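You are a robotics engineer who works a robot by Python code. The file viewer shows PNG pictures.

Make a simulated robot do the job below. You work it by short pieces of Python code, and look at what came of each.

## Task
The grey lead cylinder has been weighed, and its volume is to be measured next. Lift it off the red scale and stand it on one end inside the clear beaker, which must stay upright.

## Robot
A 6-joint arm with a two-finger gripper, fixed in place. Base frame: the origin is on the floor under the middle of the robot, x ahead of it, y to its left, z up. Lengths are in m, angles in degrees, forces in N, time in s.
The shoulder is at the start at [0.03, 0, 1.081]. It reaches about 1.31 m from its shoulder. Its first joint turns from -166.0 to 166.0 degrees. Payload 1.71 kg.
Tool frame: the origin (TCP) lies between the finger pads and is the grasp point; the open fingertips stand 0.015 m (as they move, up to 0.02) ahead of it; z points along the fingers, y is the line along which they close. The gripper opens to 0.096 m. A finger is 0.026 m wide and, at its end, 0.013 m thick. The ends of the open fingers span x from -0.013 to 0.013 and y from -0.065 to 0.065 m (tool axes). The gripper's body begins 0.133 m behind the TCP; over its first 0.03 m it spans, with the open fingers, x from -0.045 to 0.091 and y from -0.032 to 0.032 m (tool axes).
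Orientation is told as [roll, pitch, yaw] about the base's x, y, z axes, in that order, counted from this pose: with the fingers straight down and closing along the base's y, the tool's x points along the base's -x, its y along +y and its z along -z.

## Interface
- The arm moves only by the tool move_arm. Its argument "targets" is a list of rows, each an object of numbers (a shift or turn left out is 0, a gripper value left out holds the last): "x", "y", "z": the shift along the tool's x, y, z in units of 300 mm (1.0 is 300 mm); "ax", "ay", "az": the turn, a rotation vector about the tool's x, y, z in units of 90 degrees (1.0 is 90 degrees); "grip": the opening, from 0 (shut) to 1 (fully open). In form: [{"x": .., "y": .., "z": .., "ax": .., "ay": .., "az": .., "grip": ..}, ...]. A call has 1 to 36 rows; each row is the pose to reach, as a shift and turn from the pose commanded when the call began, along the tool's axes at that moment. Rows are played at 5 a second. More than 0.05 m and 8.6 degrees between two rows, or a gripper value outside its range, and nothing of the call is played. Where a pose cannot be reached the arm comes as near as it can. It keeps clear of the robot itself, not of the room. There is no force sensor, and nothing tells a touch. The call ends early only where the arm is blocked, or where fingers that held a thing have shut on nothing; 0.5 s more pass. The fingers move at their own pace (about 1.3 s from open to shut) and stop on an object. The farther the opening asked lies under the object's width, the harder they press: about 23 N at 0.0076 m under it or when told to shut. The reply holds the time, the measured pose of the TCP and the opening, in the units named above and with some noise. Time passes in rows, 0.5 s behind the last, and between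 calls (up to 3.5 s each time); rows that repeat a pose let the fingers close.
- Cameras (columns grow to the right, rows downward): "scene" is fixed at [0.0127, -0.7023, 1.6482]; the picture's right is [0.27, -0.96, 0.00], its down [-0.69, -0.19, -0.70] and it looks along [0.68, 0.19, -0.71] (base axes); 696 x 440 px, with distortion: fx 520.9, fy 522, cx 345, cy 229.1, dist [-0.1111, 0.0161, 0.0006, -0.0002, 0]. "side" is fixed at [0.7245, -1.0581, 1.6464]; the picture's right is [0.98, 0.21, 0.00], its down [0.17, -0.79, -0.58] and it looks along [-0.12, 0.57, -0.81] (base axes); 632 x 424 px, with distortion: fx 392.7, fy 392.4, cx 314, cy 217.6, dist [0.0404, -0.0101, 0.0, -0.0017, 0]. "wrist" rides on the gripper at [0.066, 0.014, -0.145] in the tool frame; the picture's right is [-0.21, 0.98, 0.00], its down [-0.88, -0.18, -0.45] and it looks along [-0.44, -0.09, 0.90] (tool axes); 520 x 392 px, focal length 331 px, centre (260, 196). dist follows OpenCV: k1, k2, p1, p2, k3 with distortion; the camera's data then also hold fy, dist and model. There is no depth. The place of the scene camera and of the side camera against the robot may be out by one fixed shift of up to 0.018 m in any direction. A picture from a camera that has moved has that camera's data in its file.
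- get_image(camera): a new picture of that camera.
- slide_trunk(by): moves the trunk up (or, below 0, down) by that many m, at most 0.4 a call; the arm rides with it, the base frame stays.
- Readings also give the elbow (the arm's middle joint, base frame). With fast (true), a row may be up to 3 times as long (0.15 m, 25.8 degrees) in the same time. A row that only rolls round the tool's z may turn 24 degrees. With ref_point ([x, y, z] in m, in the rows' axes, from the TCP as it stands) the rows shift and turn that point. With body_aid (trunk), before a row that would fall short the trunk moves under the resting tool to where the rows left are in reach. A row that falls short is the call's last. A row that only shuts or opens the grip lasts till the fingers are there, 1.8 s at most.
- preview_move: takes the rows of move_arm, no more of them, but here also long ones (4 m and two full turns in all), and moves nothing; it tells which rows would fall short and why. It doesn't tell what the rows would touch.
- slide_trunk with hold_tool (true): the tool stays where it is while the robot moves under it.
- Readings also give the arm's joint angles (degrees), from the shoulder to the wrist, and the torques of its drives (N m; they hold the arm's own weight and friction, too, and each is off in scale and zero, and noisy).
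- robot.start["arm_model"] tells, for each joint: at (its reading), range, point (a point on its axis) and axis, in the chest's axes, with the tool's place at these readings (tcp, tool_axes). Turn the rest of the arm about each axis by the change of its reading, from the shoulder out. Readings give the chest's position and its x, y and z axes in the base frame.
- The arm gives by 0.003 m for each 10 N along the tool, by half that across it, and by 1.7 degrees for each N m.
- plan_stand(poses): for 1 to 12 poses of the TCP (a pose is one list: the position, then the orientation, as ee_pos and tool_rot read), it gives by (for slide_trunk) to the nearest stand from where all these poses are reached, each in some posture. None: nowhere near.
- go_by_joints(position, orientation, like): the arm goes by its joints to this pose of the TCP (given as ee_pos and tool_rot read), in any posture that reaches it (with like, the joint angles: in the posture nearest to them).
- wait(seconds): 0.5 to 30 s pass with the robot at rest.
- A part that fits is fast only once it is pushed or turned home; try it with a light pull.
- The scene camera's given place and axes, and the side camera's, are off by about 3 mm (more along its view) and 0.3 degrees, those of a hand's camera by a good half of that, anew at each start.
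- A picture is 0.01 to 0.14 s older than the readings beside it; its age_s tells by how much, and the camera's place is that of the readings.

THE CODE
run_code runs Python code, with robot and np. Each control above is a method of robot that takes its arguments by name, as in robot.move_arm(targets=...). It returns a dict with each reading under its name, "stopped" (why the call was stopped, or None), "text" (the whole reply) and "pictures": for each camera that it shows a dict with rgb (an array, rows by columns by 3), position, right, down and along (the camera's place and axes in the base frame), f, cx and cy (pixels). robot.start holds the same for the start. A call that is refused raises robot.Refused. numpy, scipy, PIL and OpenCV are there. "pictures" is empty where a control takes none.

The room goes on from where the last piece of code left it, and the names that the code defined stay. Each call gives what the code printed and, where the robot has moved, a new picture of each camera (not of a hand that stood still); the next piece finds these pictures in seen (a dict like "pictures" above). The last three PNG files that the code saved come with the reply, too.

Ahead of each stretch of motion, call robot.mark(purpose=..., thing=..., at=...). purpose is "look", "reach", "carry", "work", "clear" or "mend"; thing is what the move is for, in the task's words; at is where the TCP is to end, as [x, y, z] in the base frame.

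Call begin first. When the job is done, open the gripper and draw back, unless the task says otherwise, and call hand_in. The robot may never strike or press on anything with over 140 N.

Request:
begin()

```text
The code runs in /workdir/runs/start0.
time: 0.0
ee_pos: [0.5112, -0.1925, 1.1032]
tool_rot: [-0.1, 0.1, 0.0]
gripper_width: 0.096
joint angles: [22.6, -0.9, 0.0, 118.2, 0.3, 89.2, -22.6]
joint torques: [1.31, -21.6, -0.38, -11.99, 0.12, 0.01, -0.14]
elbow: [0.0219, 0.0042, 1.5804]
trunk travel left (down, up): [-0.248, 0.142]
chest position: [0.0167, 0.0003, 1.0802]
chest axes: [[0.9999, 0.0002, -0.0156], [-0.0002, 1.0, 0.0], [0.0156, 0.0, 0.9999]]
at 0 s; pictures: scene, wrist, side
```

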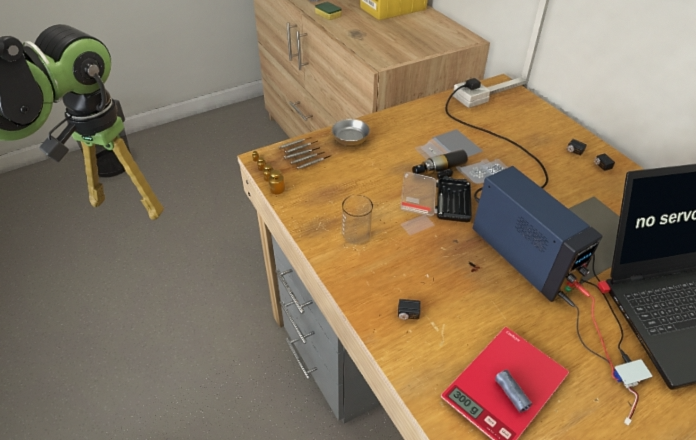

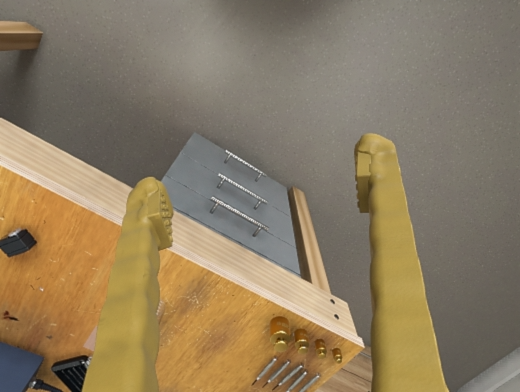

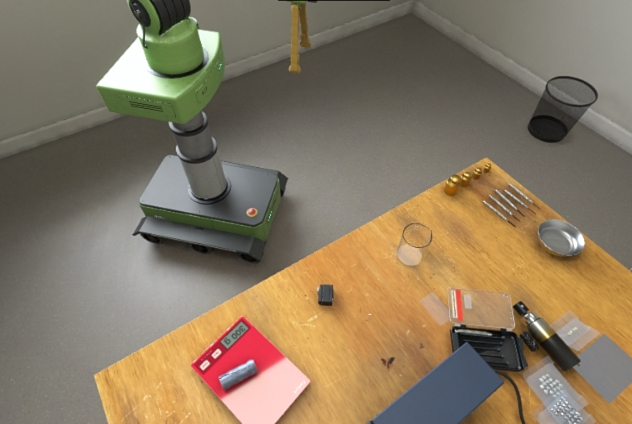

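```python
import cv2, numpy as np
from PIL import Image
S=robot.start
print(S.keys())
for k,v in S.items():
    if k not in('pictures',): print(k,v)
for n,p in S['pictures'].items():
    print(n,{k:v for k,v in p.items() if k!='rgb'})
def crop(p,box,name,s=6):
    im=p['rgb'] if isinstance(p,dict) else p
    x0,y0,x1,y1=box
    c=cv2.resize(im[y0:y1,x0:x1],None,fx=s,fy=s,interpolation=cv2.INTER_CUBIC)
    Image.fromarray(c).save(name)
P=S['pictures']
crop(P['scene'],(430,315,580,440),'a.png')
crop(P['side'],(180,305,320,424),'b.png')
```

```text
dict_keys(['stopped', 'text', 'time', 'ee_pos', 'tool_rot', 'gripper_width', 'joint angles', 'joint torques', 'elbow', 'trunk travel left (down, up)', 'chest position', 'chest axes', 'pictures', 'arm_model'])
stopped None
text time: 0.0
ee_pos: [0.5112, -0.1925, 1.1032]
tool_rot: [-0.1, 0.1, 0.0]
gripper_width: 0.096
joint angles: [22.6, -0.9, 0.0, 118.2, 0.3, 89.2, -22.6]
joint torques: [1.31, -21.6, -0.38, -11.99, 0.12, 0.01, -0.14]
elbow: [0.0219, 0.0042, 1.5804]
trunk travel left (down, up): [-0.248, 0.142]
chest position: [0.0167, 0.0003, 1.0802]
chest axes: [[0.9999, 0.0002, -0.0156], [-0.0002, 1.0, 0.0], [0.0156, 0.0, 0.9999]]
time 0.0
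ee_pos [0.5112, -0.1925, 1.1032]
tool_rot [-0.1, 0.1, 0.0]
gripper_width 0.096
joint angles [22.6, -0.9, 0.0, 118.2, 0.3, 89.2, -22.6]
joint torques [1.31, -21.6, -0.38, -11.99, 0.12, 0.01, -0.14]
elbow [0.0219, 0.0042, 1.5804]
trunk travel left (down, up) [-0.248, 0.142]
chest position [0.0167, 0.0003, 1.0802]
chest axes [[0.9999, 0.0002, -0.0156], [-0.0002, 1.0, 0.0], [0.0156, 0.0, 0.9999]]
arm_model {'at': [22.64, -0.88, 0.0, 118.19, 0.29, 89.22, -22.65], 'range': [[-164.0, 164.0], [-52.0, 84.0], [0.0, 0.0], [28.0, 167.0], [-164.0, 164.0], [-115.0, 115.0], [-172.0, 172.0]], 'point': [[0.0159, 0.0, -0.1774], [0.0131, 0.0, 0.0006], [0.0087, 0.0009, 0.1503], [-0.0018, 0.003, 0.4996], [0.3764, -0.1534, 0.2878], [0.4687, -0.1919, 0.2892], [0.4707, -0.1919, 0.2243]], 'axis': [[0.0156, 0.0, -0.9999], [0.0, 0.0, 0.0], [0.0, 0.0, 0.0], [0.0, 0.0, 0.0], [0.9228, -0.3849, 0.0144], [0.3848, 0.9229, 0.011], [0.0301, -0.0006, -0.9996]], 'slides': [False, False, False, False, False, False, False], 'tcp': [0.4763, -0.192, 0.0373], 'tool_axes': [[-0.9996, -0.0001, -0.0301], [-0.0001, 1.0, -0.0006], [0.0301, -0.0006, -0.9996]]}
scene {'position': array([ 0.0127, -0.7023,  1.6482]), 'right': array([ 0.2698, -0.9629,  0.    ]), 'down': array([-0.6855, -0.192 , -0.7023]), 'along': array([ 0.6762,  0.1894, -0.7119]), 'f': 520.9, 'cx': 345.0, 'cy': 229.1, 'fy': 522.0, 'dist': array([-0.1111,  0.0161,  0.0006, -0.0002,  0.    ]), 'model': 'radial', 'age_s': 0.043}
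wrist {'position': array([ 0.4455, -0.1798,  1.2473]), 'right': array([ 0.2058,  0.9786, -0.0013]), 'down': array([ 0.8772, -0.184 ,  0.4436]), 'along': array([ 0.4338, -0.0924, -0.8963]), 'f': 331.3, 'cx': 260.0, 'cy': 196.0, 'age_s': 0.036}
side {'position': array([ 0.7245, -1.0581,  1.6464]), 'right': array([0.9766, 0.2148, 0.    ]), 'down': array([ 0.1747, -0.7944, -0.5818]), 'along': array([-0.125 ,  0.5682, -0.8134]), 'f': 392.7, 'cx': 314.0, 'cy': 217.6, 'fy': 392.4, 'dist': array([ 0.0404, -0.0101,  0.    , -0.0017,  0.    ]), 'model': 'radial', 'age_s': 0.018}
at 0 s; pictures: a.png, b.png
```

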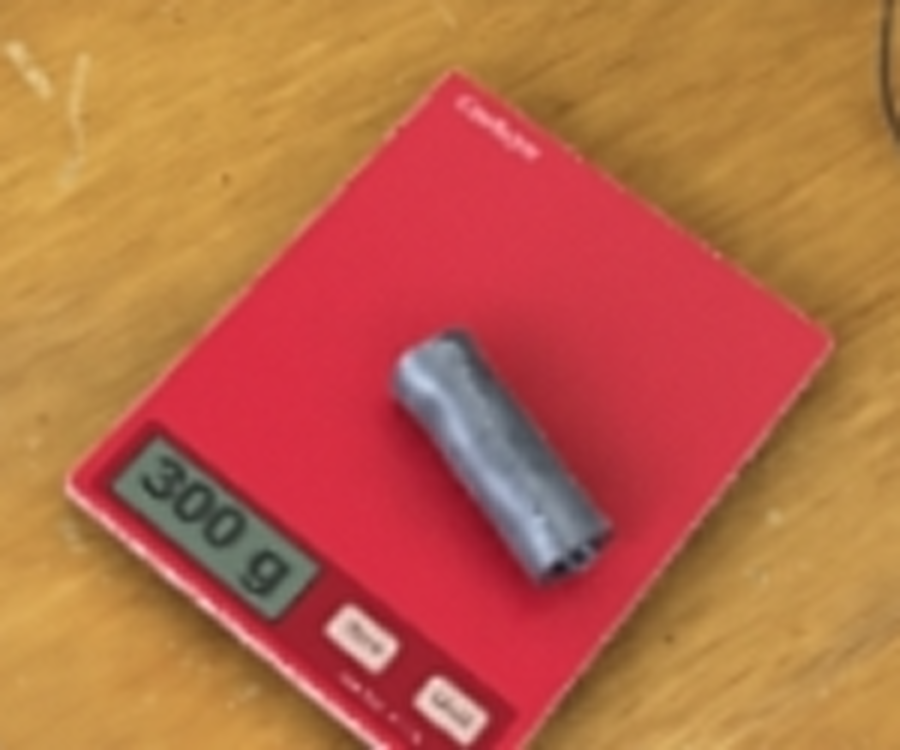

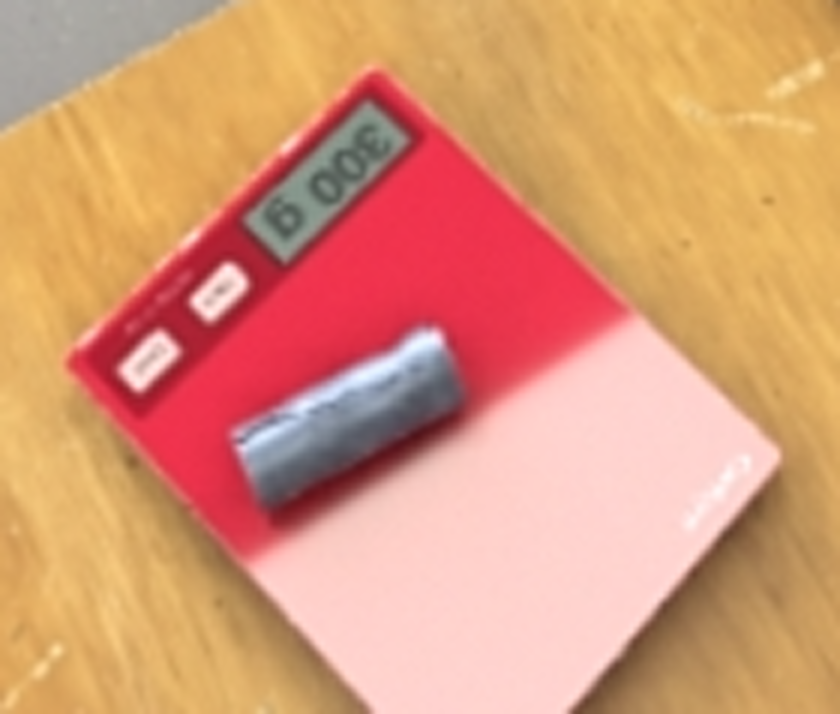

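```python
def avg(cam,n=8):
    ps=[robot.get_image(camera=cam)['pictures'][cam] for i in range(n)]
    p=dict(ps[-1]); p['rgb']=np.mean([q['rgb'].astype(float) for q in ps],0).round().astype(np.uint8)
    return p
A={c:avg(c) for c in('scene','side','wrist')}
crop(A['scene'],(325,180,395,255),'a.png',12)
crop(A['side'],(380,210,450,280),'b.png',12)
crop(A['wrist'],(0,0,520,392),'c.png',2)
print(robot.get_image(camera='scene')['text'])
```

```text
taken
at 0 s; pictures: a.png, b.png, c.png
```

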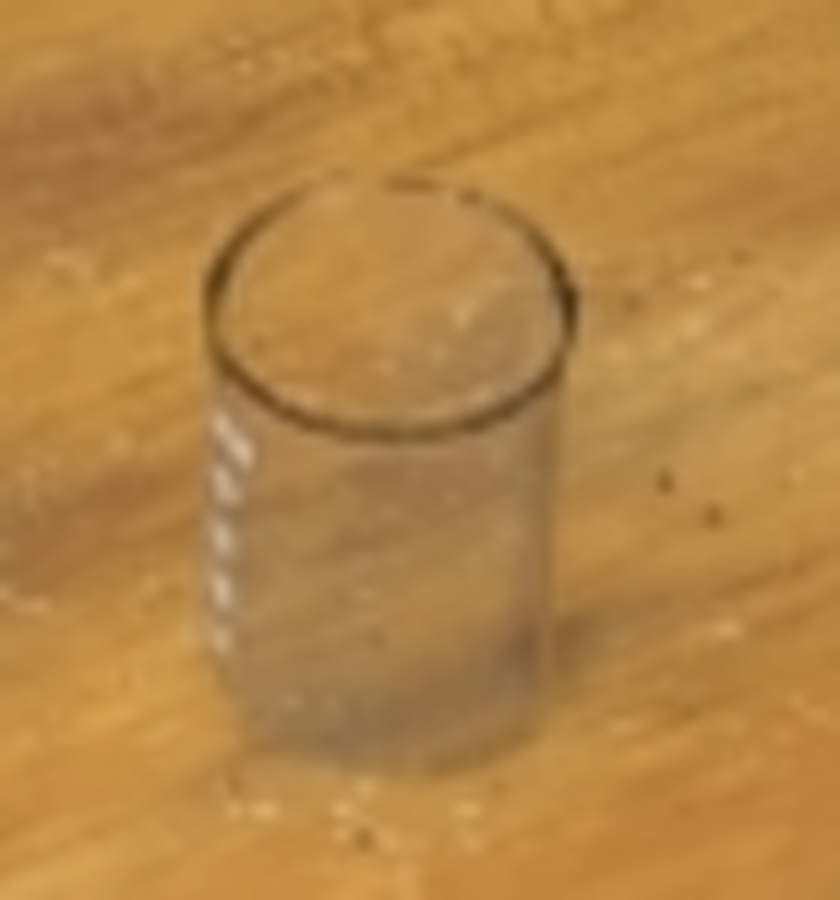

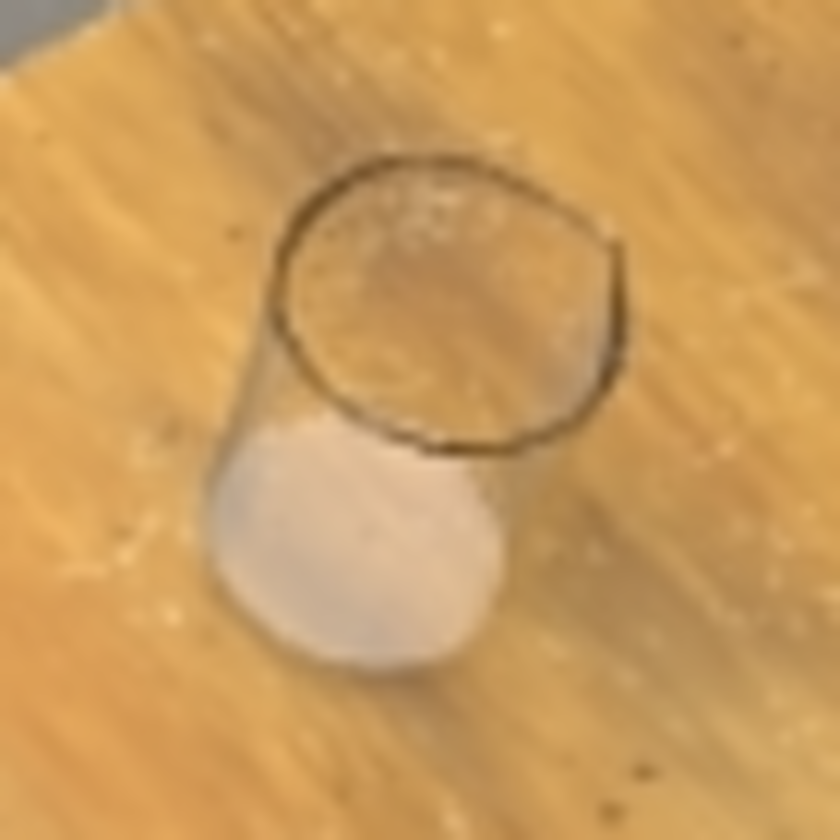

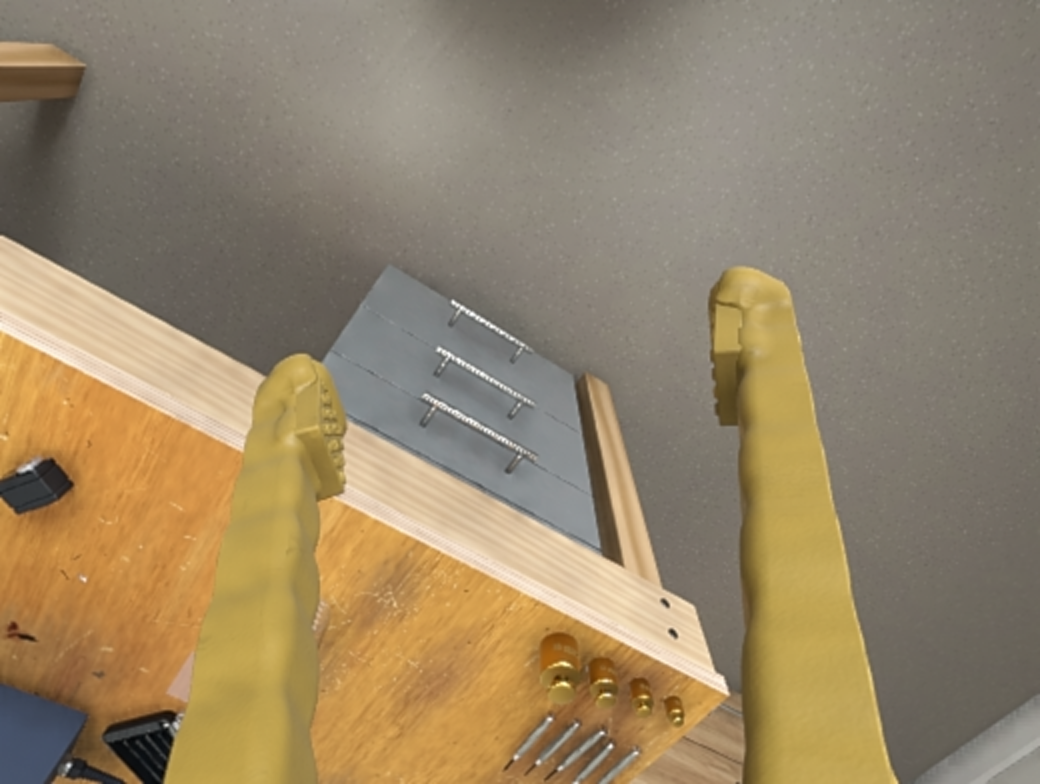

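```python
from scipy.spatial.transform import Rotation as Rot
from scipy.optimize import least_squares
def K(p): return np.array([[p['f'],0,p['cx']],[0,p.get('fy',p['f']),p['cy']],[0,0,1.]])
def D(p): return np.array(p.get('dist',np.zeros(5)),float)
def Rc(p): return np.array([p['right'],p['down'],p['along']])
def ray(p,uv):
    n=cv2.undistortPoints(np.array([[uv]],float),K(p),D(p))[0,0]
    d=Rc(p).T@np.array([n[0],n[1],1]); return np.array(p['position']),d/np.linalg.norm(d)
def proj(p,X):
    X=np.atleast_2d(X).astype(float); c=(X-p['position'])@Rc(p).T
    return cv2.projectPoints(c,np.zeros(3),np.zeros(3),K(p),D(p))[0][:,0]
def tri(*obs):
    M=np.zeros((3,3));b=np.zeros(3);rs=[ray(p,uv) for p,uv in obs]
    for o,d in rs:
        Q=np.eye(3)-np.outer(d,d);M+=Q;b+=Q@o
    X=np.linalg.solve(M,b)
    return X,[np.linalg.norm(np.cross(X-o,d)) for o,d in rs]
def onz(p,uv,z):
    o,d=ray(p,uv);return o+d*(z-o[2])/d[2]
def uc(x,y,box,s): return ((x+.5)/s-.5+box[0],(y+.5)/s-.5+box[1])
np.set_printoptions(precision=4,suppress=True)
sc,sd,wr=A['scene'],A['side'],A['wrist']
a=lambda x,y:uc(x,y,(430,315),6); b=lambda x,y:uc(x,y,(180,305),6)
for n,u,v in [('scale c1',a(68,485),b(375,66)),('c2',a(455,68),b(781,455)),('disp1',a(157,435),b(412,139)),('disp2',a(111,487),b(370,98)),('disp3',a(275,620),b(243,220)),('disp4',a(320,570),b(284,264)),('tare',a(362,638),b(219,292)),('unit',a(451,711),b(149,362)),('cyl end1',a(430,362),b(448,363)),('cyl end2',a(573,555),b(252,467))]:
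    print(n,*tri((sc,u),(sd,v)))
a=lambda x,y:uc(x,y,(325,180),12); b=lambda x,y:uc(x,y,(380,210),12)
for n,u,v in [('rim',a(391,308),b(450,305)),('base',a(380,665),b(357,540)),('dot1',a(665,482),b(644,771)),('dot2',a(712,517),b(611,812))]:
    print(n,*tri((sc,u),(sd,v)))
print('corner',*tri((sc,(238,156)),(sd,(489,158))))
print('corner',*tri((sc,(238,156)),(sd,(489,158)),(wr,(364,346))))
crop(sc,(0,20,200,240),'a.png',4)
crop(sd,(260,0,360,90),'b.png',8)
crop(sc,(220,100,420,300),'c.png',5)
```

```text
scale c1 [ 0.4865 -0.7526  0.7663] [np.float64(0.0009455791299397883), np.float64(0.0009455791299400442)]
c2 [ 0.6722 -0.8576  0.766 ] [np.float64(0.0012061716656067156), np.float64(0.0012061716656063637)]
disp1 [ 0.5098 -0.777   0.7667] [np.float64(0.0012881490973159898), np.float64(0.0012881490973160493)]
disp2 [ 0.4889 -0.7654  0.7669] [np.float64(0.0009350947505417736), np.float64(0.0009350947505416178)]
disp3 [ 0.4582 -0.8196  0.767 ] [np.float64(0.0013760556419058379), np.float64(0.0013760556419058956)]
disp4 [ 0.4783 -0.8313  0.7655] [np.float64(0.0014684247371996352), np.float64(0.0014684247371995077)]
tare [ 0.4591 -0.8458  0.7666] [np.float64(0.001721555842991615), np.float64(0.0017215558429918688)]
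unit [ 0.4433 -0.8739  0.7656] [np.float64(0.001872048476449026), np.float64(0.0018720484764489106)]
cyl end1 [ 0.5503 -0.8555  0.7777] [np.float64(0.0009833807169852596), np.float64(0.000983380716985359)]
cyl end2 [ 0.4952 -0.9028  0.7788] [np.float64(0.001147465671561022), np.float64(0.0011474656715610616)]
rim [ 0.8571 -0.4945  0.8441] [np.float64(8.654308590018203e-05), np.float64(8.654308590013798e-05)]
base [ 0.8569 -0.4935  0.7474] [np.float64(0.0004190510034901358), np.float64(0.00041905100348996313)]
dot1 [ 0.9203 -0.5379  0.7499] [np.float64(0.00030778581337768057), np.float64(0.0003077858133778236)]
dot2 [ 0.9139 -0.549   0.7491] [np.float64(4.657911302714783e-06), np.float64(4.657911302696042e-06)]
corner [ 1.0731 -0.0868  0.7439] [np.float64(0.001969989875479491), np.float64(0.001969989875479375)]
corner [ 1.0731 -0.0887  0.7501] [np.float64(0.006270983385780393), np.float64(0.0015490248817331912), np.float64(0.007751744009557224)]
at 0 s; pictures: a.png, b.png, c.png
```

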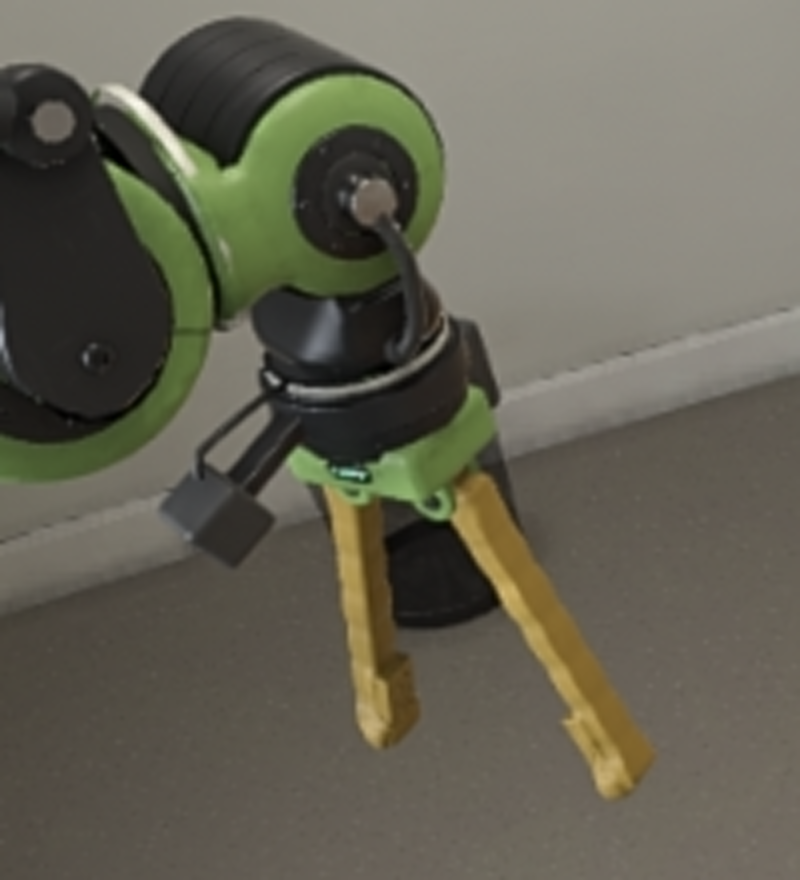

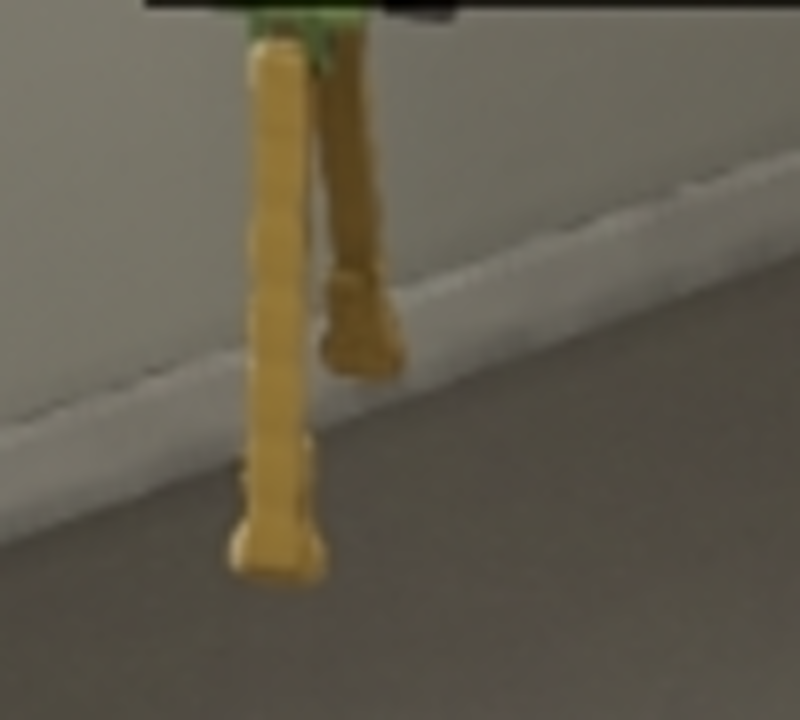

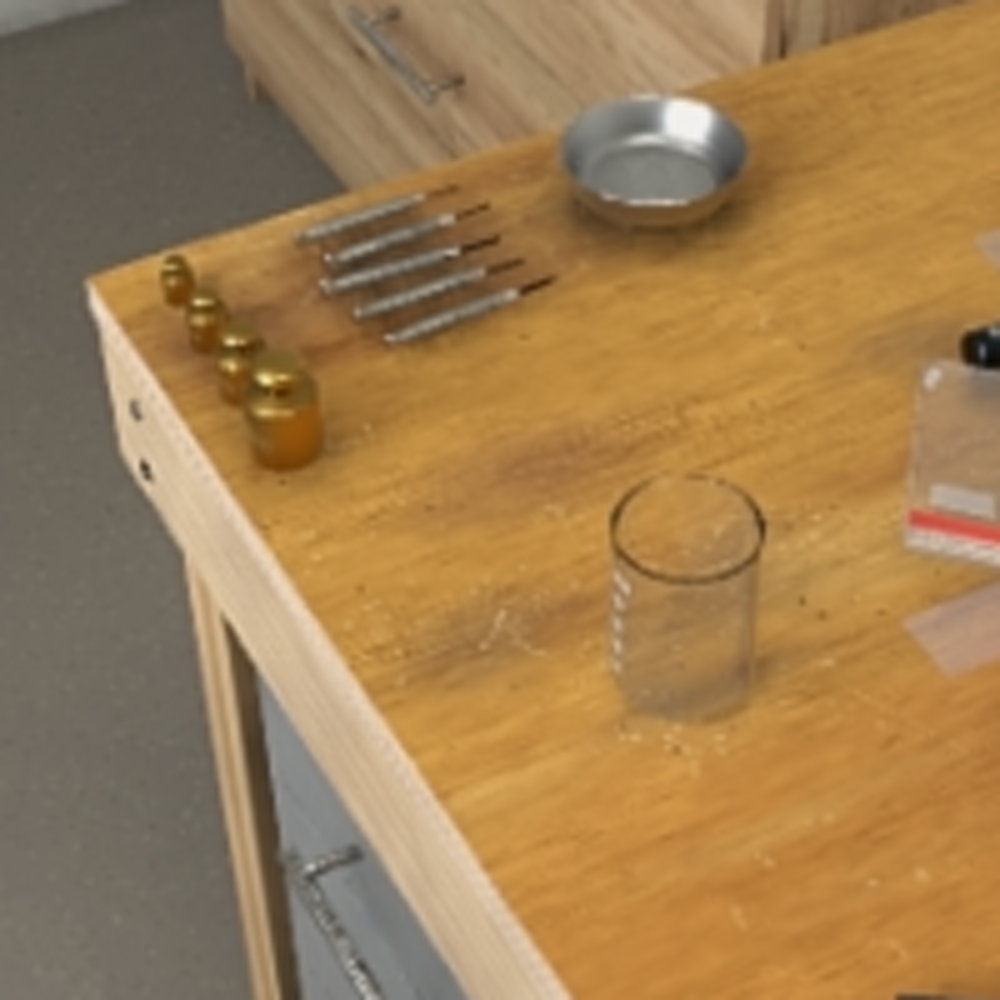

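```python
a=lambda x,y:uc(x,y,(325,180),12); b=lambda x,y:uc(x,y,(380,210),12)
ra=[a(*q) for q in [(211,310),(222,262),(255,222),(410,183),(470,196),(535,240),(570,300),(560,360),(520,403),(460,430),(400,436),(330,428),(270,402),(225,358)]]
rb=[b(*q) for q in [(278,290),(295,225),(350,177),(420,160),(490,172),(620,330),(605,385),(560,428),(480,451),(410,440),(340,405),(295,352)]]
def f(x):
    r=[]
    for p,l in((sc,ra),(sd,rb)):
        for uv in l:
            r.append(np.linalg.norm(onz(p,uv,x[2])[:2]-x[:2])-x[3])
    return r
o=least_squares(f,[.857,-.494,.844,.034]);print(o.x,np.round(np.array(o.fun)*1000,1))
print('spout',onz(sd,b(618,243),o.x[2]))
bb=[b(*q) for q in [(210,520),(230,595),(290,650),(380,672),(460,645),(500,570),(470,475),(260,432)]]
for uv in bb: 
    X=onz(sd,uv,.752);print(X,np.linalg.norm(X[:2]-o.x[:2]))
def overlay(p,box,name,s,pts=[],lines=[]):
    x0,y0,x1,y1=box
    c=cv2.resize(p['rgb'][y0:y1,x0:x1],None,fx=s,fy=s,interpolation=cv2.INTER_CUBIC)
    T=lambda X:(proj(p,X)-[x0,y0]+.5)*s-.5
    for X in pts:
        for u in T(X): cv2.circle(c,tuple(int(round(t)) for t in u),2,(0,255,0),-1)
    for L in lines:
        cv2.polylines(c,[np.round(T(L)*16).astype(np.int32)],False,(0,255,255),1,cv2.LINE_AA,4)
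    if name: Image.fromarray(c).save(name)
    return c
R0=np.diag([-1.,1,-1])
def Rt(rpy): return Rot.from_euler('xyz',rpy,degrees=True).as_matrix()@R0
def rpy(R): return Rot.from_matrix(R@R0.T).as_euler('xyz',degrees=True)
p0=np.array(S['ee_pos']);Rs=Rt(S['tool_rot'])
L=[]
for s in(1,-1):
    L.append(np.array([[-.013,s*.065,.015],[.013,s*.065,.015],[.013,s*.052,.015],[-.013,s*.052,.015],[-.013,s*.065,.015]])@Rs.T+p0)
pts=[p0,p0+Rs@[0,.048,0],p0+Rs@[0,-.048,0]]
overlay(sc,(60,110,180,230),'a.png',8,pts,L)
overlay(sd,(260,0,360,90),'b.png',8,pts,L)
overlay(wr,(70,110,460,392),'c.png',3,pts,L)
```

```text
[ 0.8565 -0.4946  0.8448  0.0347] [-0.6 -0.2  0.6  0.9  0.6 -1.  -0.7 -0.1  0.5  0.8  0.3  0.2 -0.1 -0.3
 -0.6 -0.6 -0.1  0.5  0.2 -0.6 -0.3 -0.2  0.4  0.1  0.4 -0.1]
spout [ 0.8893 -0.4725  0.8448]
[ 0.8247 -0.4978  0.752 ] 0.03194052961594795
[ 0.8307 -0.5157  0.752 ] 0.033344882916092146
[ 0.8445 -0.5265  0.752 ] 0.03408764358879827
[ 0.8637 -0.5277  0.752 ] 0.0338844580623724
[ 0.88   -0.5174  0.752 ] 0.032704683025786115
[ 0.8873 -0.4968  0.752 ] 0.030834497189141555
[ 0.8794 -0.474   0.752 ] 0.030828180434490773
[ 0.8334 -0.4728  0.752 ] 0.03174364555403391
at 0 s; pictures: a.png, b.png, c.png
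```

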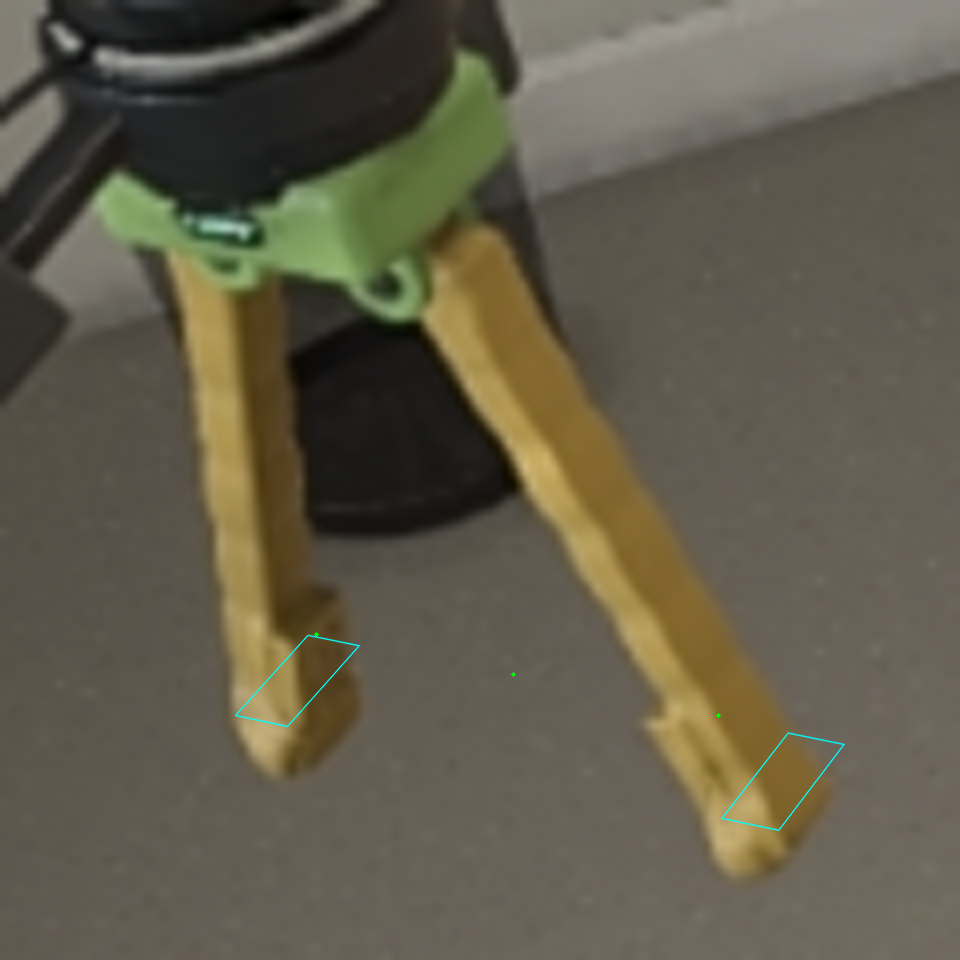

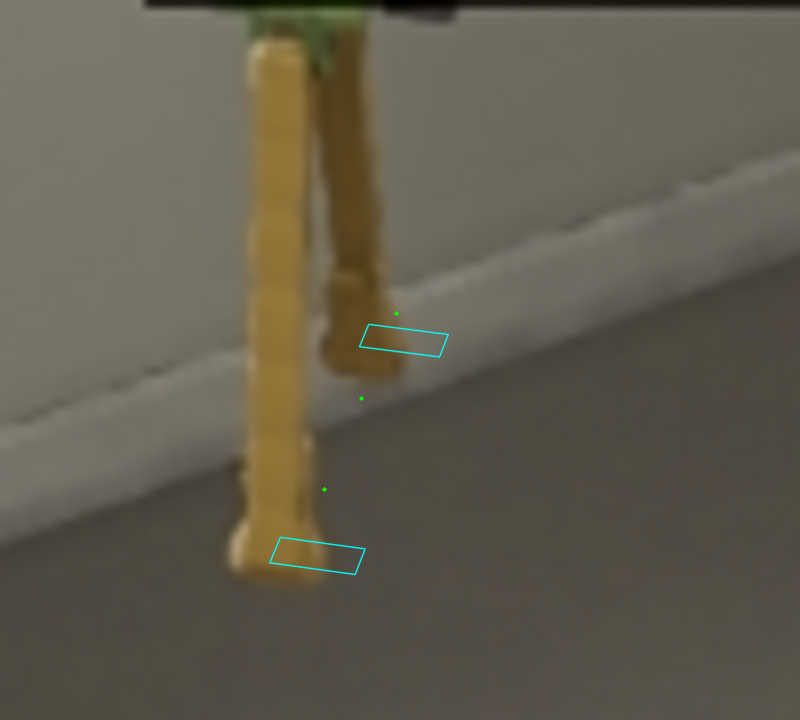

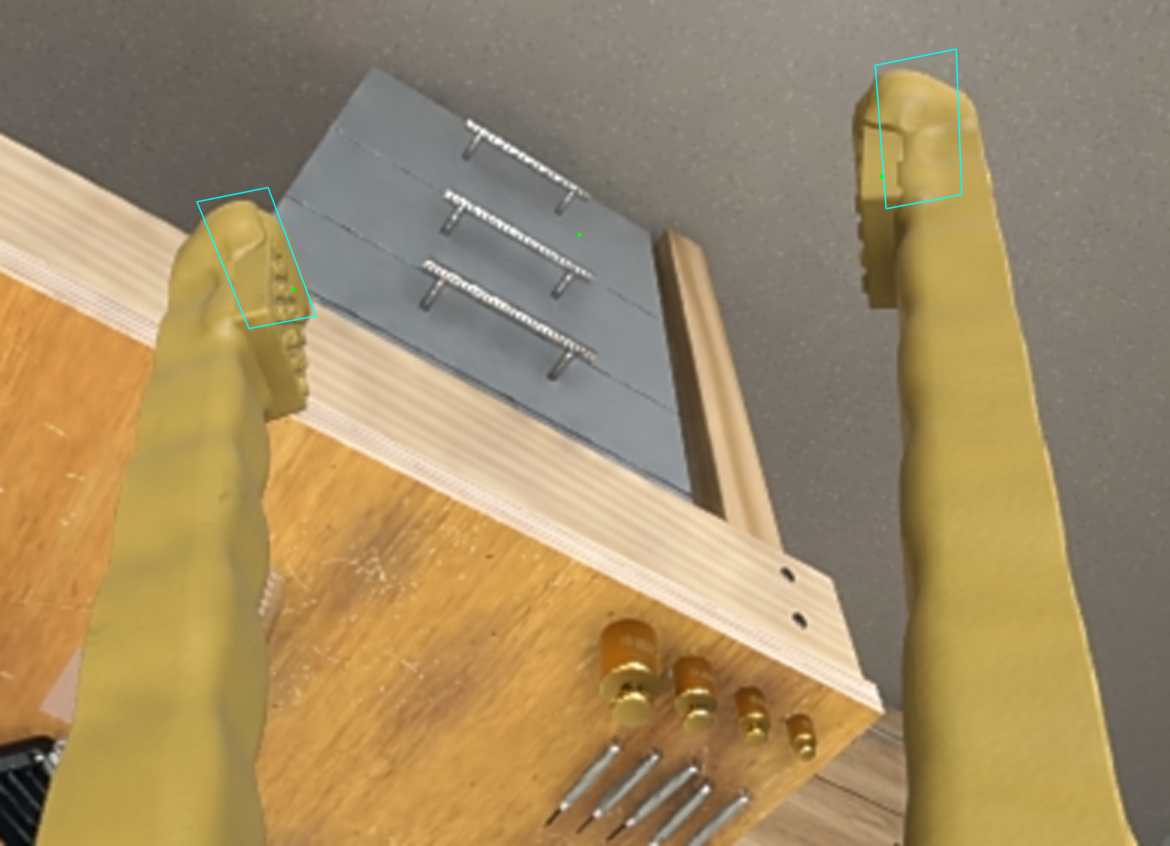

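```python
def onx(p,uv,x,p0,R):
    o,d=ray(p,uv);o=R.T@(o-p0);d=R.T@d
    return o+d*(x-o[0])/d[0]
c=lambda x,y:uc(x,y,(70,110),3)
for nm,l in [('R outer',[(975,105),(990,180),(1008,280),(1035,410),(1065,560),(1100,720),(1130,840)]),('R inner',[(898,220),(900,350),(902,500),(908,600),(905,750),(905,840)]),('R pad',[(862,125),(863,198),(869,306)]),
 ('L outer',[(170,265),(160,345),(135,430),(112,540),(88,630),(60,760),(42,840)]),('L inner',[(265,420),(270,500),(262,600),(257,750),(266,840)]),('L pad',[(270,315),(305,405)])]:
    print(nm)
    for q in l: print('  ',onx(wr,c(*q),.008,p0,Rs),onx(wr,c(*q),-.008,p0,Rs))
# table corners, obstacles
for n,uv in [('corner near',(95,376)),('corner far',(489,158)),('servo',(326,296)),('edge',(107,423))]:
    print(n,onz(sd,uv,.749))
for n,uv in [('psu',(474,229)),('psu',(552,301)),('screw',(474,266)),('bag',(417,225)),('servo',(409,313))]:
    print(n,onz(sc,uv,.749))
print(tri((sc,(485,179)),(sd,(467,343))))
crop(sc,(485,360,545,420),'a.png',15)
crop(sd,(208,345,268,405),'b.png',15)
```

```text
R outer
   [0.008  0.0632 0.0018] [-0.008   0.0772  0.0421]
   [ 0.008   0.0555 -0.0248] [-0.008   0.0674  0.0081]
   [ 0.008   0.0482 -0.0497] [-0.008   0.058  -0.0237]
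   [ 0.008   0.0419 -0.0718] [-0.008   0.0501 -0.0519]
   [ 0.008   0.037  -0.0891] [-0.008   0.0437 -0.074 ]
   [ 0.008   0.0334 -0.102 ] [-0.008   0.0392 -0.0905]
   [ 0.008   0.0316 -0.1094] [-0.008   0.0369 -0.0998]
R inner
   [ 0.008   0.0419 -0.0311] [-0.008   0.0501  0.    ]
   [ 0.008   0.0339 -0.0592] [-0.008   0.0398 -0.0357]
   [ 0.008   0.0278 -0.0803] [-0.008   0.0321 -0.0627]
   [ 0.008   0.0252 -0.0906] [-0.008   0.0287 -0.0758]
   [ 0.008   0.0215 -0.1022] [-0.008   0.024  -0.0907]
   [ 0.008   0.0199 -0.1078] [-0.008   0.0219 -0.0978]
R pad
   [0.008  0.0463 0.0027] [-0.008   0.0557  0.0432]
   [ 0.008   0.0397 -0.023 ] [-0.008   0.0472  0.0104]
   [ 0.008   0.0333 -0.0499] [-0.008   0.0391 -0.0239]
L outer
   [ 0.008  -0.0664  0.0008] [-0.008  -0.0882  0.0407]
   [ 0.008  -0.0571 -0.0274] [-0.008  -0.0763  0.0048]
   [ 0.008  -0.0521 -0.0482] [-0.008  -0.0699 -0.0218]
   [ 0.008  -0.0462 -0.0681] [-0.008  -0.0624 -0.0471]
   [ 0.008  -0.0431 -0.0801] [-0.008  -0.0585 -0.0625]
   [ 0.008  -0.0392 -0.0935] [-0.008  -0.0534 -0.0796]
   [ 0.008  -0.0373 -0.1   ] [-0.008  -0.0511 -0.0879]
L inner
   [ 0.008  -0.0351 -0.0511] [-0.008  -0.0483 -0.0255]
   [ 0.008  -0.0303 -0.066 ] [-0.008  -0.0421 -0.0445]
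   [ 0.008  -0.0271 -0.0799] [-0.008  -0.038  -0.0622]
   [ 0.008  -0.023  -0.0952] [-0.008  -0.0328 -0.0818]
   [ 0.008  -0.0203 -0.1023] [-0.008  -0.0293 -0.0908]
L pad
   [ 0.008  -0.0421 -0.0245] [-0.008  -0.0572  0.0085]
   [ 0.008  -0.0308 -0.0494] [-0.008  -0.0427 -0.0233]
corner near [ 0.2175 -0.9414  0.749 ]
corner far [ 1.0723 -0.0895  0.749 ]
servo [ 0.6663 -0.6562  0.749 ]
edge [ 0.2894 -1.0179  0.749 ]
psu [ 0.9522 -0.7663  0.749 ]
psu [ 0.7775 -0.9553  0.749 ]
screw [ 0.8326 -0.7785  0.749 ]
bag [ 0.928  -0.6291  0.749 ]
servo [ 0.6652 -0.6592  0.749 ]
(array([ 0.9524, -0.763 ,  0.9073]), [np.float64(0.0007966359798954802), np.float64(0.0007966359798953638)])
at 0 s; pictures: a.png, b.png
```

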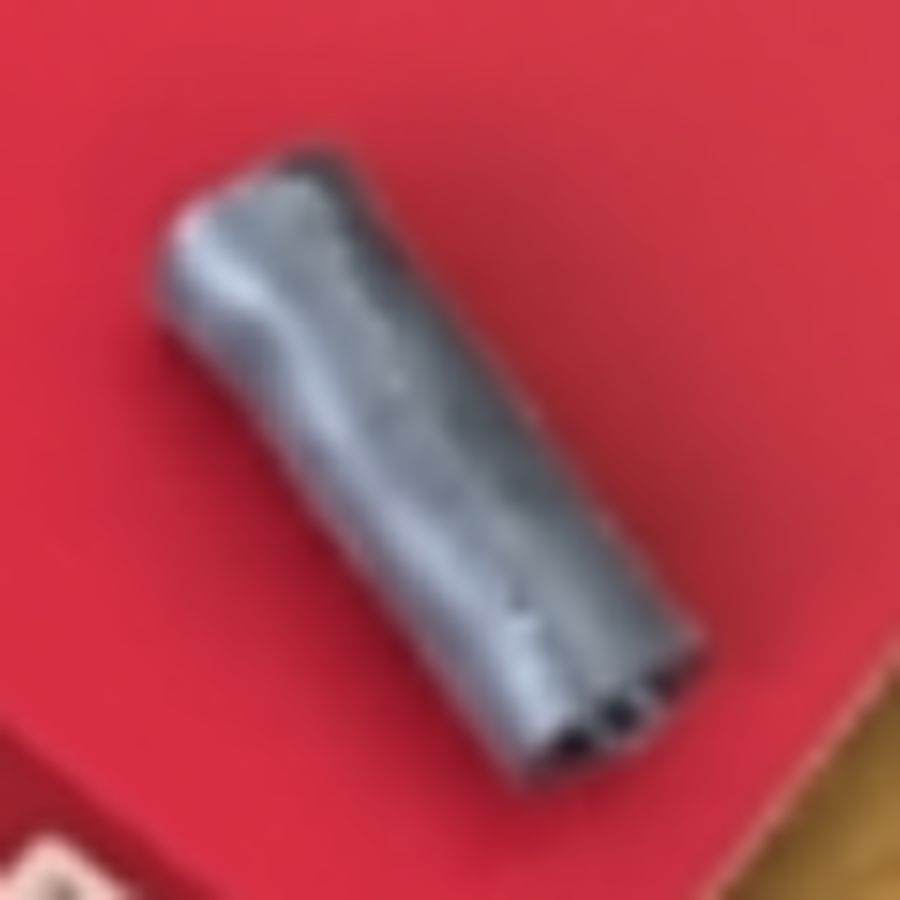

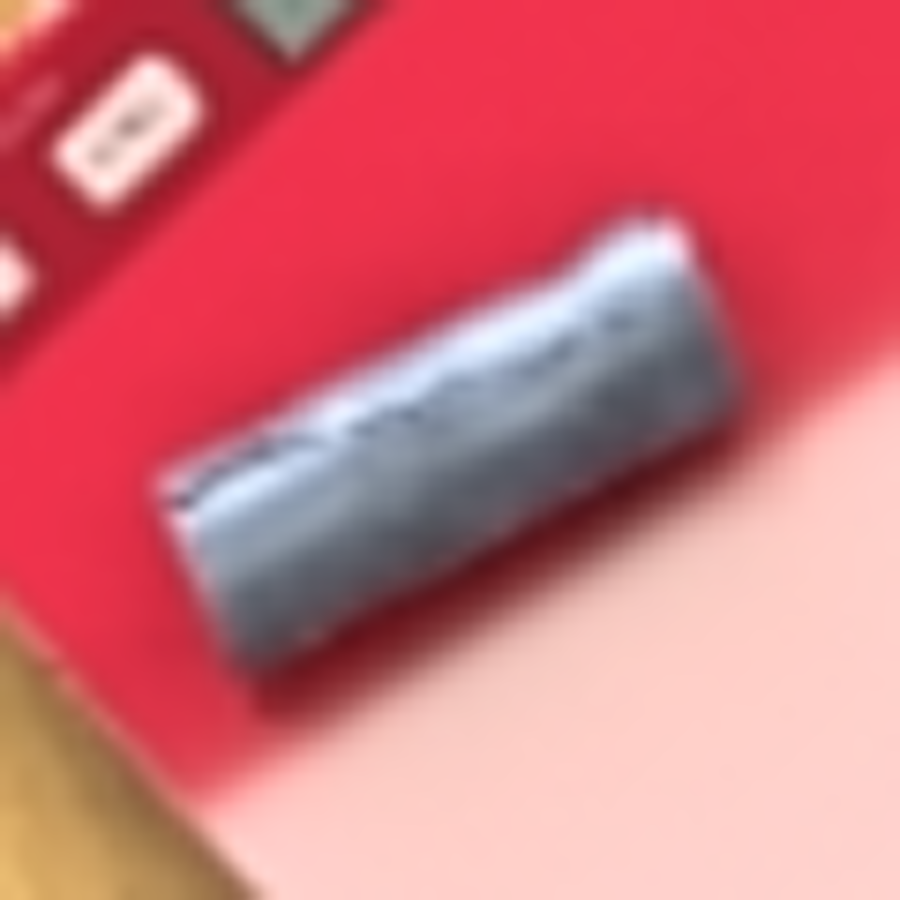

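```python
def cylpts(c,ax,L,r,n=48):
    ax=np.array(ax,float);ax/=np.linalg.norm(ax)
    u=np.cross(ax,[0.3,0.1,1] if abs(ax[2])<.9 else [1,0,0]);u/=np.linalg.norm(u);v=np.cross(ax,u)
    t=np.linspace(0,2*np.pi,n)
    ring=r*(np.outer(np.cos(t),u)+np.outer(np.sin(t),v))
    return [c+ring+s*ax*L/2 for s in(1,-1)]
def sil_res(p,uvs,rings):
    h=cv2.convexHull(proj(p,np.vstack(rings)).astype(np.float32))[:,0].astype(float)
    from scipy.spatial import ConvexHull
    H=ConvexHull(proj(p,np.vstack(rings)))
    return (np.array(uvs)@H.equations[:,:2].T+H.equations[:,2]).max(1)
a=lambda x,y:uc(x,y,(485,360),15); b=lambda x,y:uc(x,y,(208,345),15)
ca=[a(*q) for q in [(158,280),(180,210),(250,168),(310,146),(350,165),(440,290),(535,410),(620,530),(700,640),(690,695),(620,755),(535,783),(440,665),(350,550),(270,440),(185,340)]]
cb=[b(*q) for q in [(160,490),(250,430),(350,380),(450,322),(540,280),(650,215),(690,250),(720,320),(742,395),(650,465),(530,525),(400,600),(265,672),(215,620),(185,550)]]
def f(x):
    ax=[np.cos(x[3]),np.sin(x[3]),0];rg=cylpts(x[:3],ax,x[4],x[5])
    sc2=dict(sc);sc2['cx']=sc['cx']+x[6]*.7;sc2['cy']=sc['cy']-x[6]*.7
    return np.r_[sil_res(sc2,ca,rg),sil_res(sd,cb,rg),x[6]*.1]
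def f(x):
    ax=[np.cos(x[3]),np.sin(x[3]),0]
    e=np.cross(x[:3]-sc['position'],x[:3]-sd['position']);e/=np.linalg.norm(e)
    return np.r_[sil_res(sc,ca,cylpts(x[:3]+e*x[6],ax,x[4],x[5])),sil_res(sd,cb,cylpts(x[:3]-e*x[6],ax,x[4],x[5]))]
o=least_squares(f,[.523,-.879,.779,.7,.072,.013,0],x_scale=[.01,.01,.01,.1,.01,.01,.01]);print(o.x,np.degrees(o.x[3]),np.round(o.fun,1))
cyl0=o.x
crop(sc,(230,130,340,210),'a.png',9)
crop(sd,(435,150,545,235),'b.png',9)
crop(wr,(240,280,380,392),'c.png',7)
```

```text
[ 0.5234 -0.8792  0.7786  0.7199  0.0757  0.0141  0.0013] 41.24628903721335 [-0.5  0.4 -0.2 -0.4  0.1 -0.1  0.1 -0.3 -0.5  0.1  0.2 -0.5 -0.4 -0.1
 -0.1  0.5  0.3  0.3  0.1  0.3 -0.1  0.2  0.1  0.  -0.5  0.6  0.2  0.4
  0.2 -0.1 -0.1]
at 0 s; pictures: a.png, b.png, c.png
```

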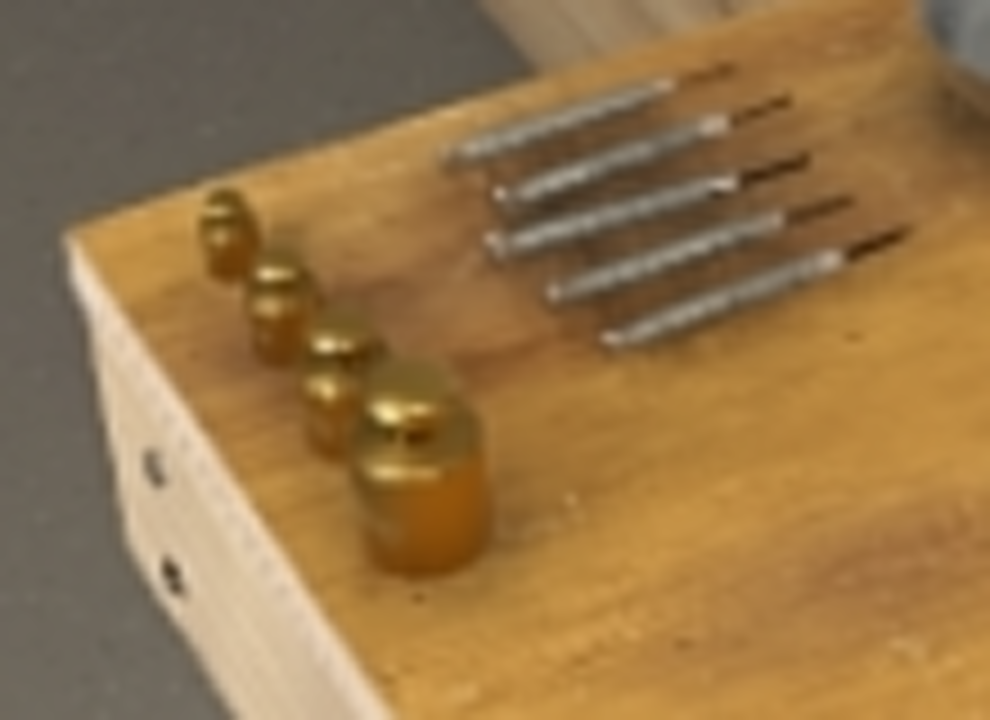

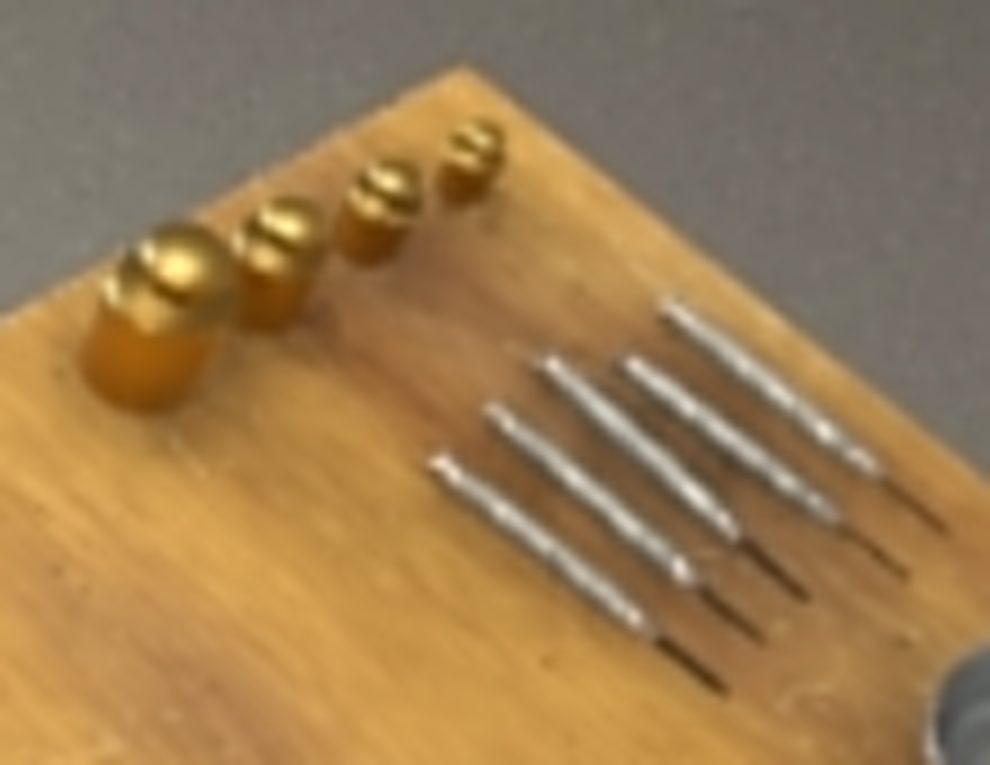

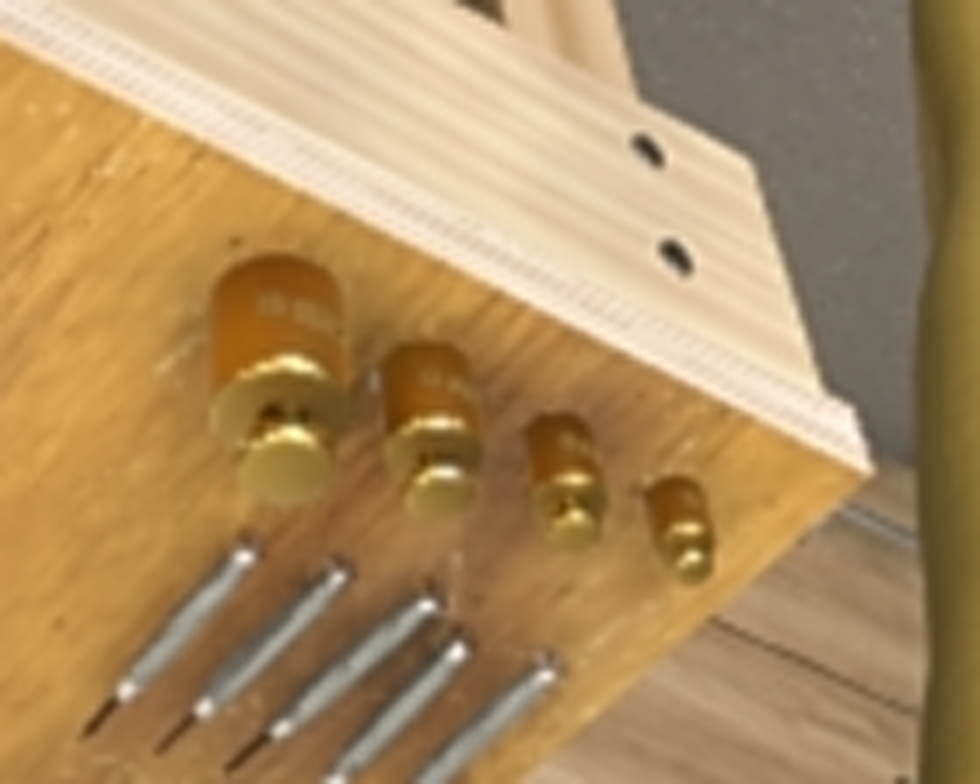

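```python
a=lambda x,y:uc(x,y,(230,130),9); b=lambda x,y:uc(x,y,(435,150),9); c=lambda x,y:uc(x,y,(240,280),7)
V={'sc':sc,'sd':sd,'w0':wr}
F=[] # features: dict(obs={view:uv}, plane=None/'table'/'scale')
def add(plane=None,sig=.4,known=None,**obs): F.append(dict(obs=obs,plane=plane,sig=sig,known=known))
add('table',sc=a(63,233),sd=b(463,62),w0=c(875,472))
add(sc=a(907,231),sd=b(730,692),w0=c(83,736))
add(sc=a(852,201),sd=b(766,640),w0=c(156,753))
add(sc=a(810,159),sd=b(808,600),w0=c(226,773))
add('table',sc=a(852,337),sd=b(547,660),w0=c(58,624))
add('table',sc=a(418,597),w0=c(236,241))
add(sc=a(154,466),w0=c(676,257));add(sc=a(172,576),w0=c(648,150))
a=lambda x,y:uc(x,y,(430,315),6); b=lambda x,y:uc(x,y,(180,305),6)
for u,v in [(a(157,435),b(412,139)),(a(111,487),b(370,98)),(a(275,620),b(243,220)),(a(320,570),b(284,264)),(a(362,638),b(219,292)),(a(451,711),b(149,362))]: add('scale',sc=u,sd=v)
add('table',sc=a(226,179),sd=b(768,200))
a=lambda x,y:uc(x,y,(325,180),12); b=lambda x,y:uc(x,y,(380,210),12)
add('table',sc=a(665,482),sd=b(644,771));add('table',sc=a(712,517),sd=b(611,812))
a=lambda x,y:uc(x,y,(60,110),8); b=lambda x,y:uc(x,y,(260,0),8)
add(sig=1.2,known=p0+Rs@[0,.0575,.011],sc=a(300,722),sd=b(362,355))
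add(sig=1.2,known=p0+Rs@[0,-.0575,.011],sc=a(768,820),sd=b(278,556))
def corr(name,x):
    p=dict(V[name]); i={'sc':3,'sd':9}.get(name[:2],15)
    Rm=Rc(p); pos=p['position']+Rm.T@x[i:i+3]+(x[:3] if i<15 else 0)
    # orthonormalise
    U,_,W=np.linalg.svd(Rm);Rm=U@W
    Rm=Rot.from_rotvec(x[i+3:i+6]).as_matrix()@Rm
    p.update(position=pos,right=Rm[0],down=Rm[1],along=Rm[2]);return p
sig0=np.r_[[.010]*3,[.002,.002,.004],[.0035]*3,[.002,.002,.004],[.0035]*3,[.0011,.0011,.002],[.002]*3]
def BA():
    X0=[f['known'] if f['known'] is not None else tri(*[(V[k],uv) for k,uv in f['obs'].items()])[0] for f in F]
    def res(x):
        C={k:corr(k,x) for k in V};r=[x[:21]/sig0]
        for f,X in zip(F,x[23:].reshape(-1,3)):
            for k,uv in f['obs'].items(): r.append((proj(C[k],X)[0]-uv)/f['sig'])
            if f['plane']: r.append([(X[2]-x[21 if f['plane']=='table' else 22])/.0003])
            if f['known'] is not None: r.append((X-f['known'])/.001)
        return np.concatenate(r)
    o=least_squares(res,np.r_[np.zeros(21),.75,.767,np.ravel(X0)],x_scale=.003,loss='soft_l1',f_scale=2)
    sdv=np.sqrt(np.diag(np.linalg.inv(o.jac.T@o.jac)))
    print('shift',o.x[:3],'planes',o.x[21:23],'+-',sdv[21:23],'rms',np.sqrt(np.mean(o.fun**2)),'max',abs(o.fun).max());print(np.round(o.x[:21]/sig0,1))
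    return o
ba=BA();cal=ba.x[:21]
scc,sdc=corr('sc',cal),corr('sd',cal)
def fitcyl():
    def f(x):
        rg=cylpts(x[:3],[np.cos(x[3]),np.sin(x[3]),0],x[4],x[5])
        return np.r_[sil_res(scc,ca,rg),sil_res(sdc,cb,rg)]
    o=least_squares(f,cyl0[:6],x_scale=[.01,.01,.01,.1,.01,.01]);print('cyl',o.x,np.degrees(o.x[3]));return o.x
def fitrim():
    def f(x): return [np.linalg.norm(onz(p,uv,x[2])[:2]-x[:2])-x[3] for p,l in((scc,ra),(sdc,rb)) for uv in l]
    o=least_squares(f,[.857,-.494,.844,.034]);print('rim',o.x);return o.x
cy=fitcyl();rim=fitrim()
```

```text
shift [ 0.0064 -0.0009  0.0105] planes [0.7582 0.7772] +- [0.0033 0.0031] rms 2.805630489463285 max 25.81903842514123
[ 0.6 -0.1  1.1 -0.1 -0.3 -0.5 -0.2 -0.1  1.   0.1  0.2  0.2  0.2 -1.
 -0.6  0.2 -0.2  0.6 -0.6 -0.4  0.1]
cyl [ 0.5323 -0.8808  0.7899  0.7187  0.0757  0.0142] 41.1799030587275
rim [ 0.8671 -0.4949  0.8534  0.0348]
at 0 s; pictures: none, as the robot has not moved
```

```python
def report(ba,th=1.0):
    C={k:corr(k,ba.x) for k in V}
    for i,(f,X) in enumerate(zip(F,ba.x[23:].reshape(-1,3))):
        e={k:np.round(proj(C[k],X)[0]-uv,1) for k,uv in f['obs'].items()}
        dz=X[2]-ba.x[21 if f['plane']=='table' else 22] if f['plane'] else 0
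        if max(np.abs(v).max() for v in e.values())>th or abs(dz)>.001: print(i,X,e,dz)
report(ba,.6)
```

```text
14 [ 0.6349 -0.7861  0.7582] {'sc': array([-1.5, -2.3]), 'sd': array([-10.3,   6.4])} -2.3866184778120747e-05
17 [ 0.5112 -0.1353  1.092 ] {'sc': array([-0.7,  0.1]), 'sd': array([ 0.8, -0.2])} 0
18 [ 0.5111 -0.2499  1.0926] {'sc': array([-0.1,  0.4]), 'sd': array([0.7, 0.9])} 0
at 0 s; pictures: none, as the robot has not moved
```

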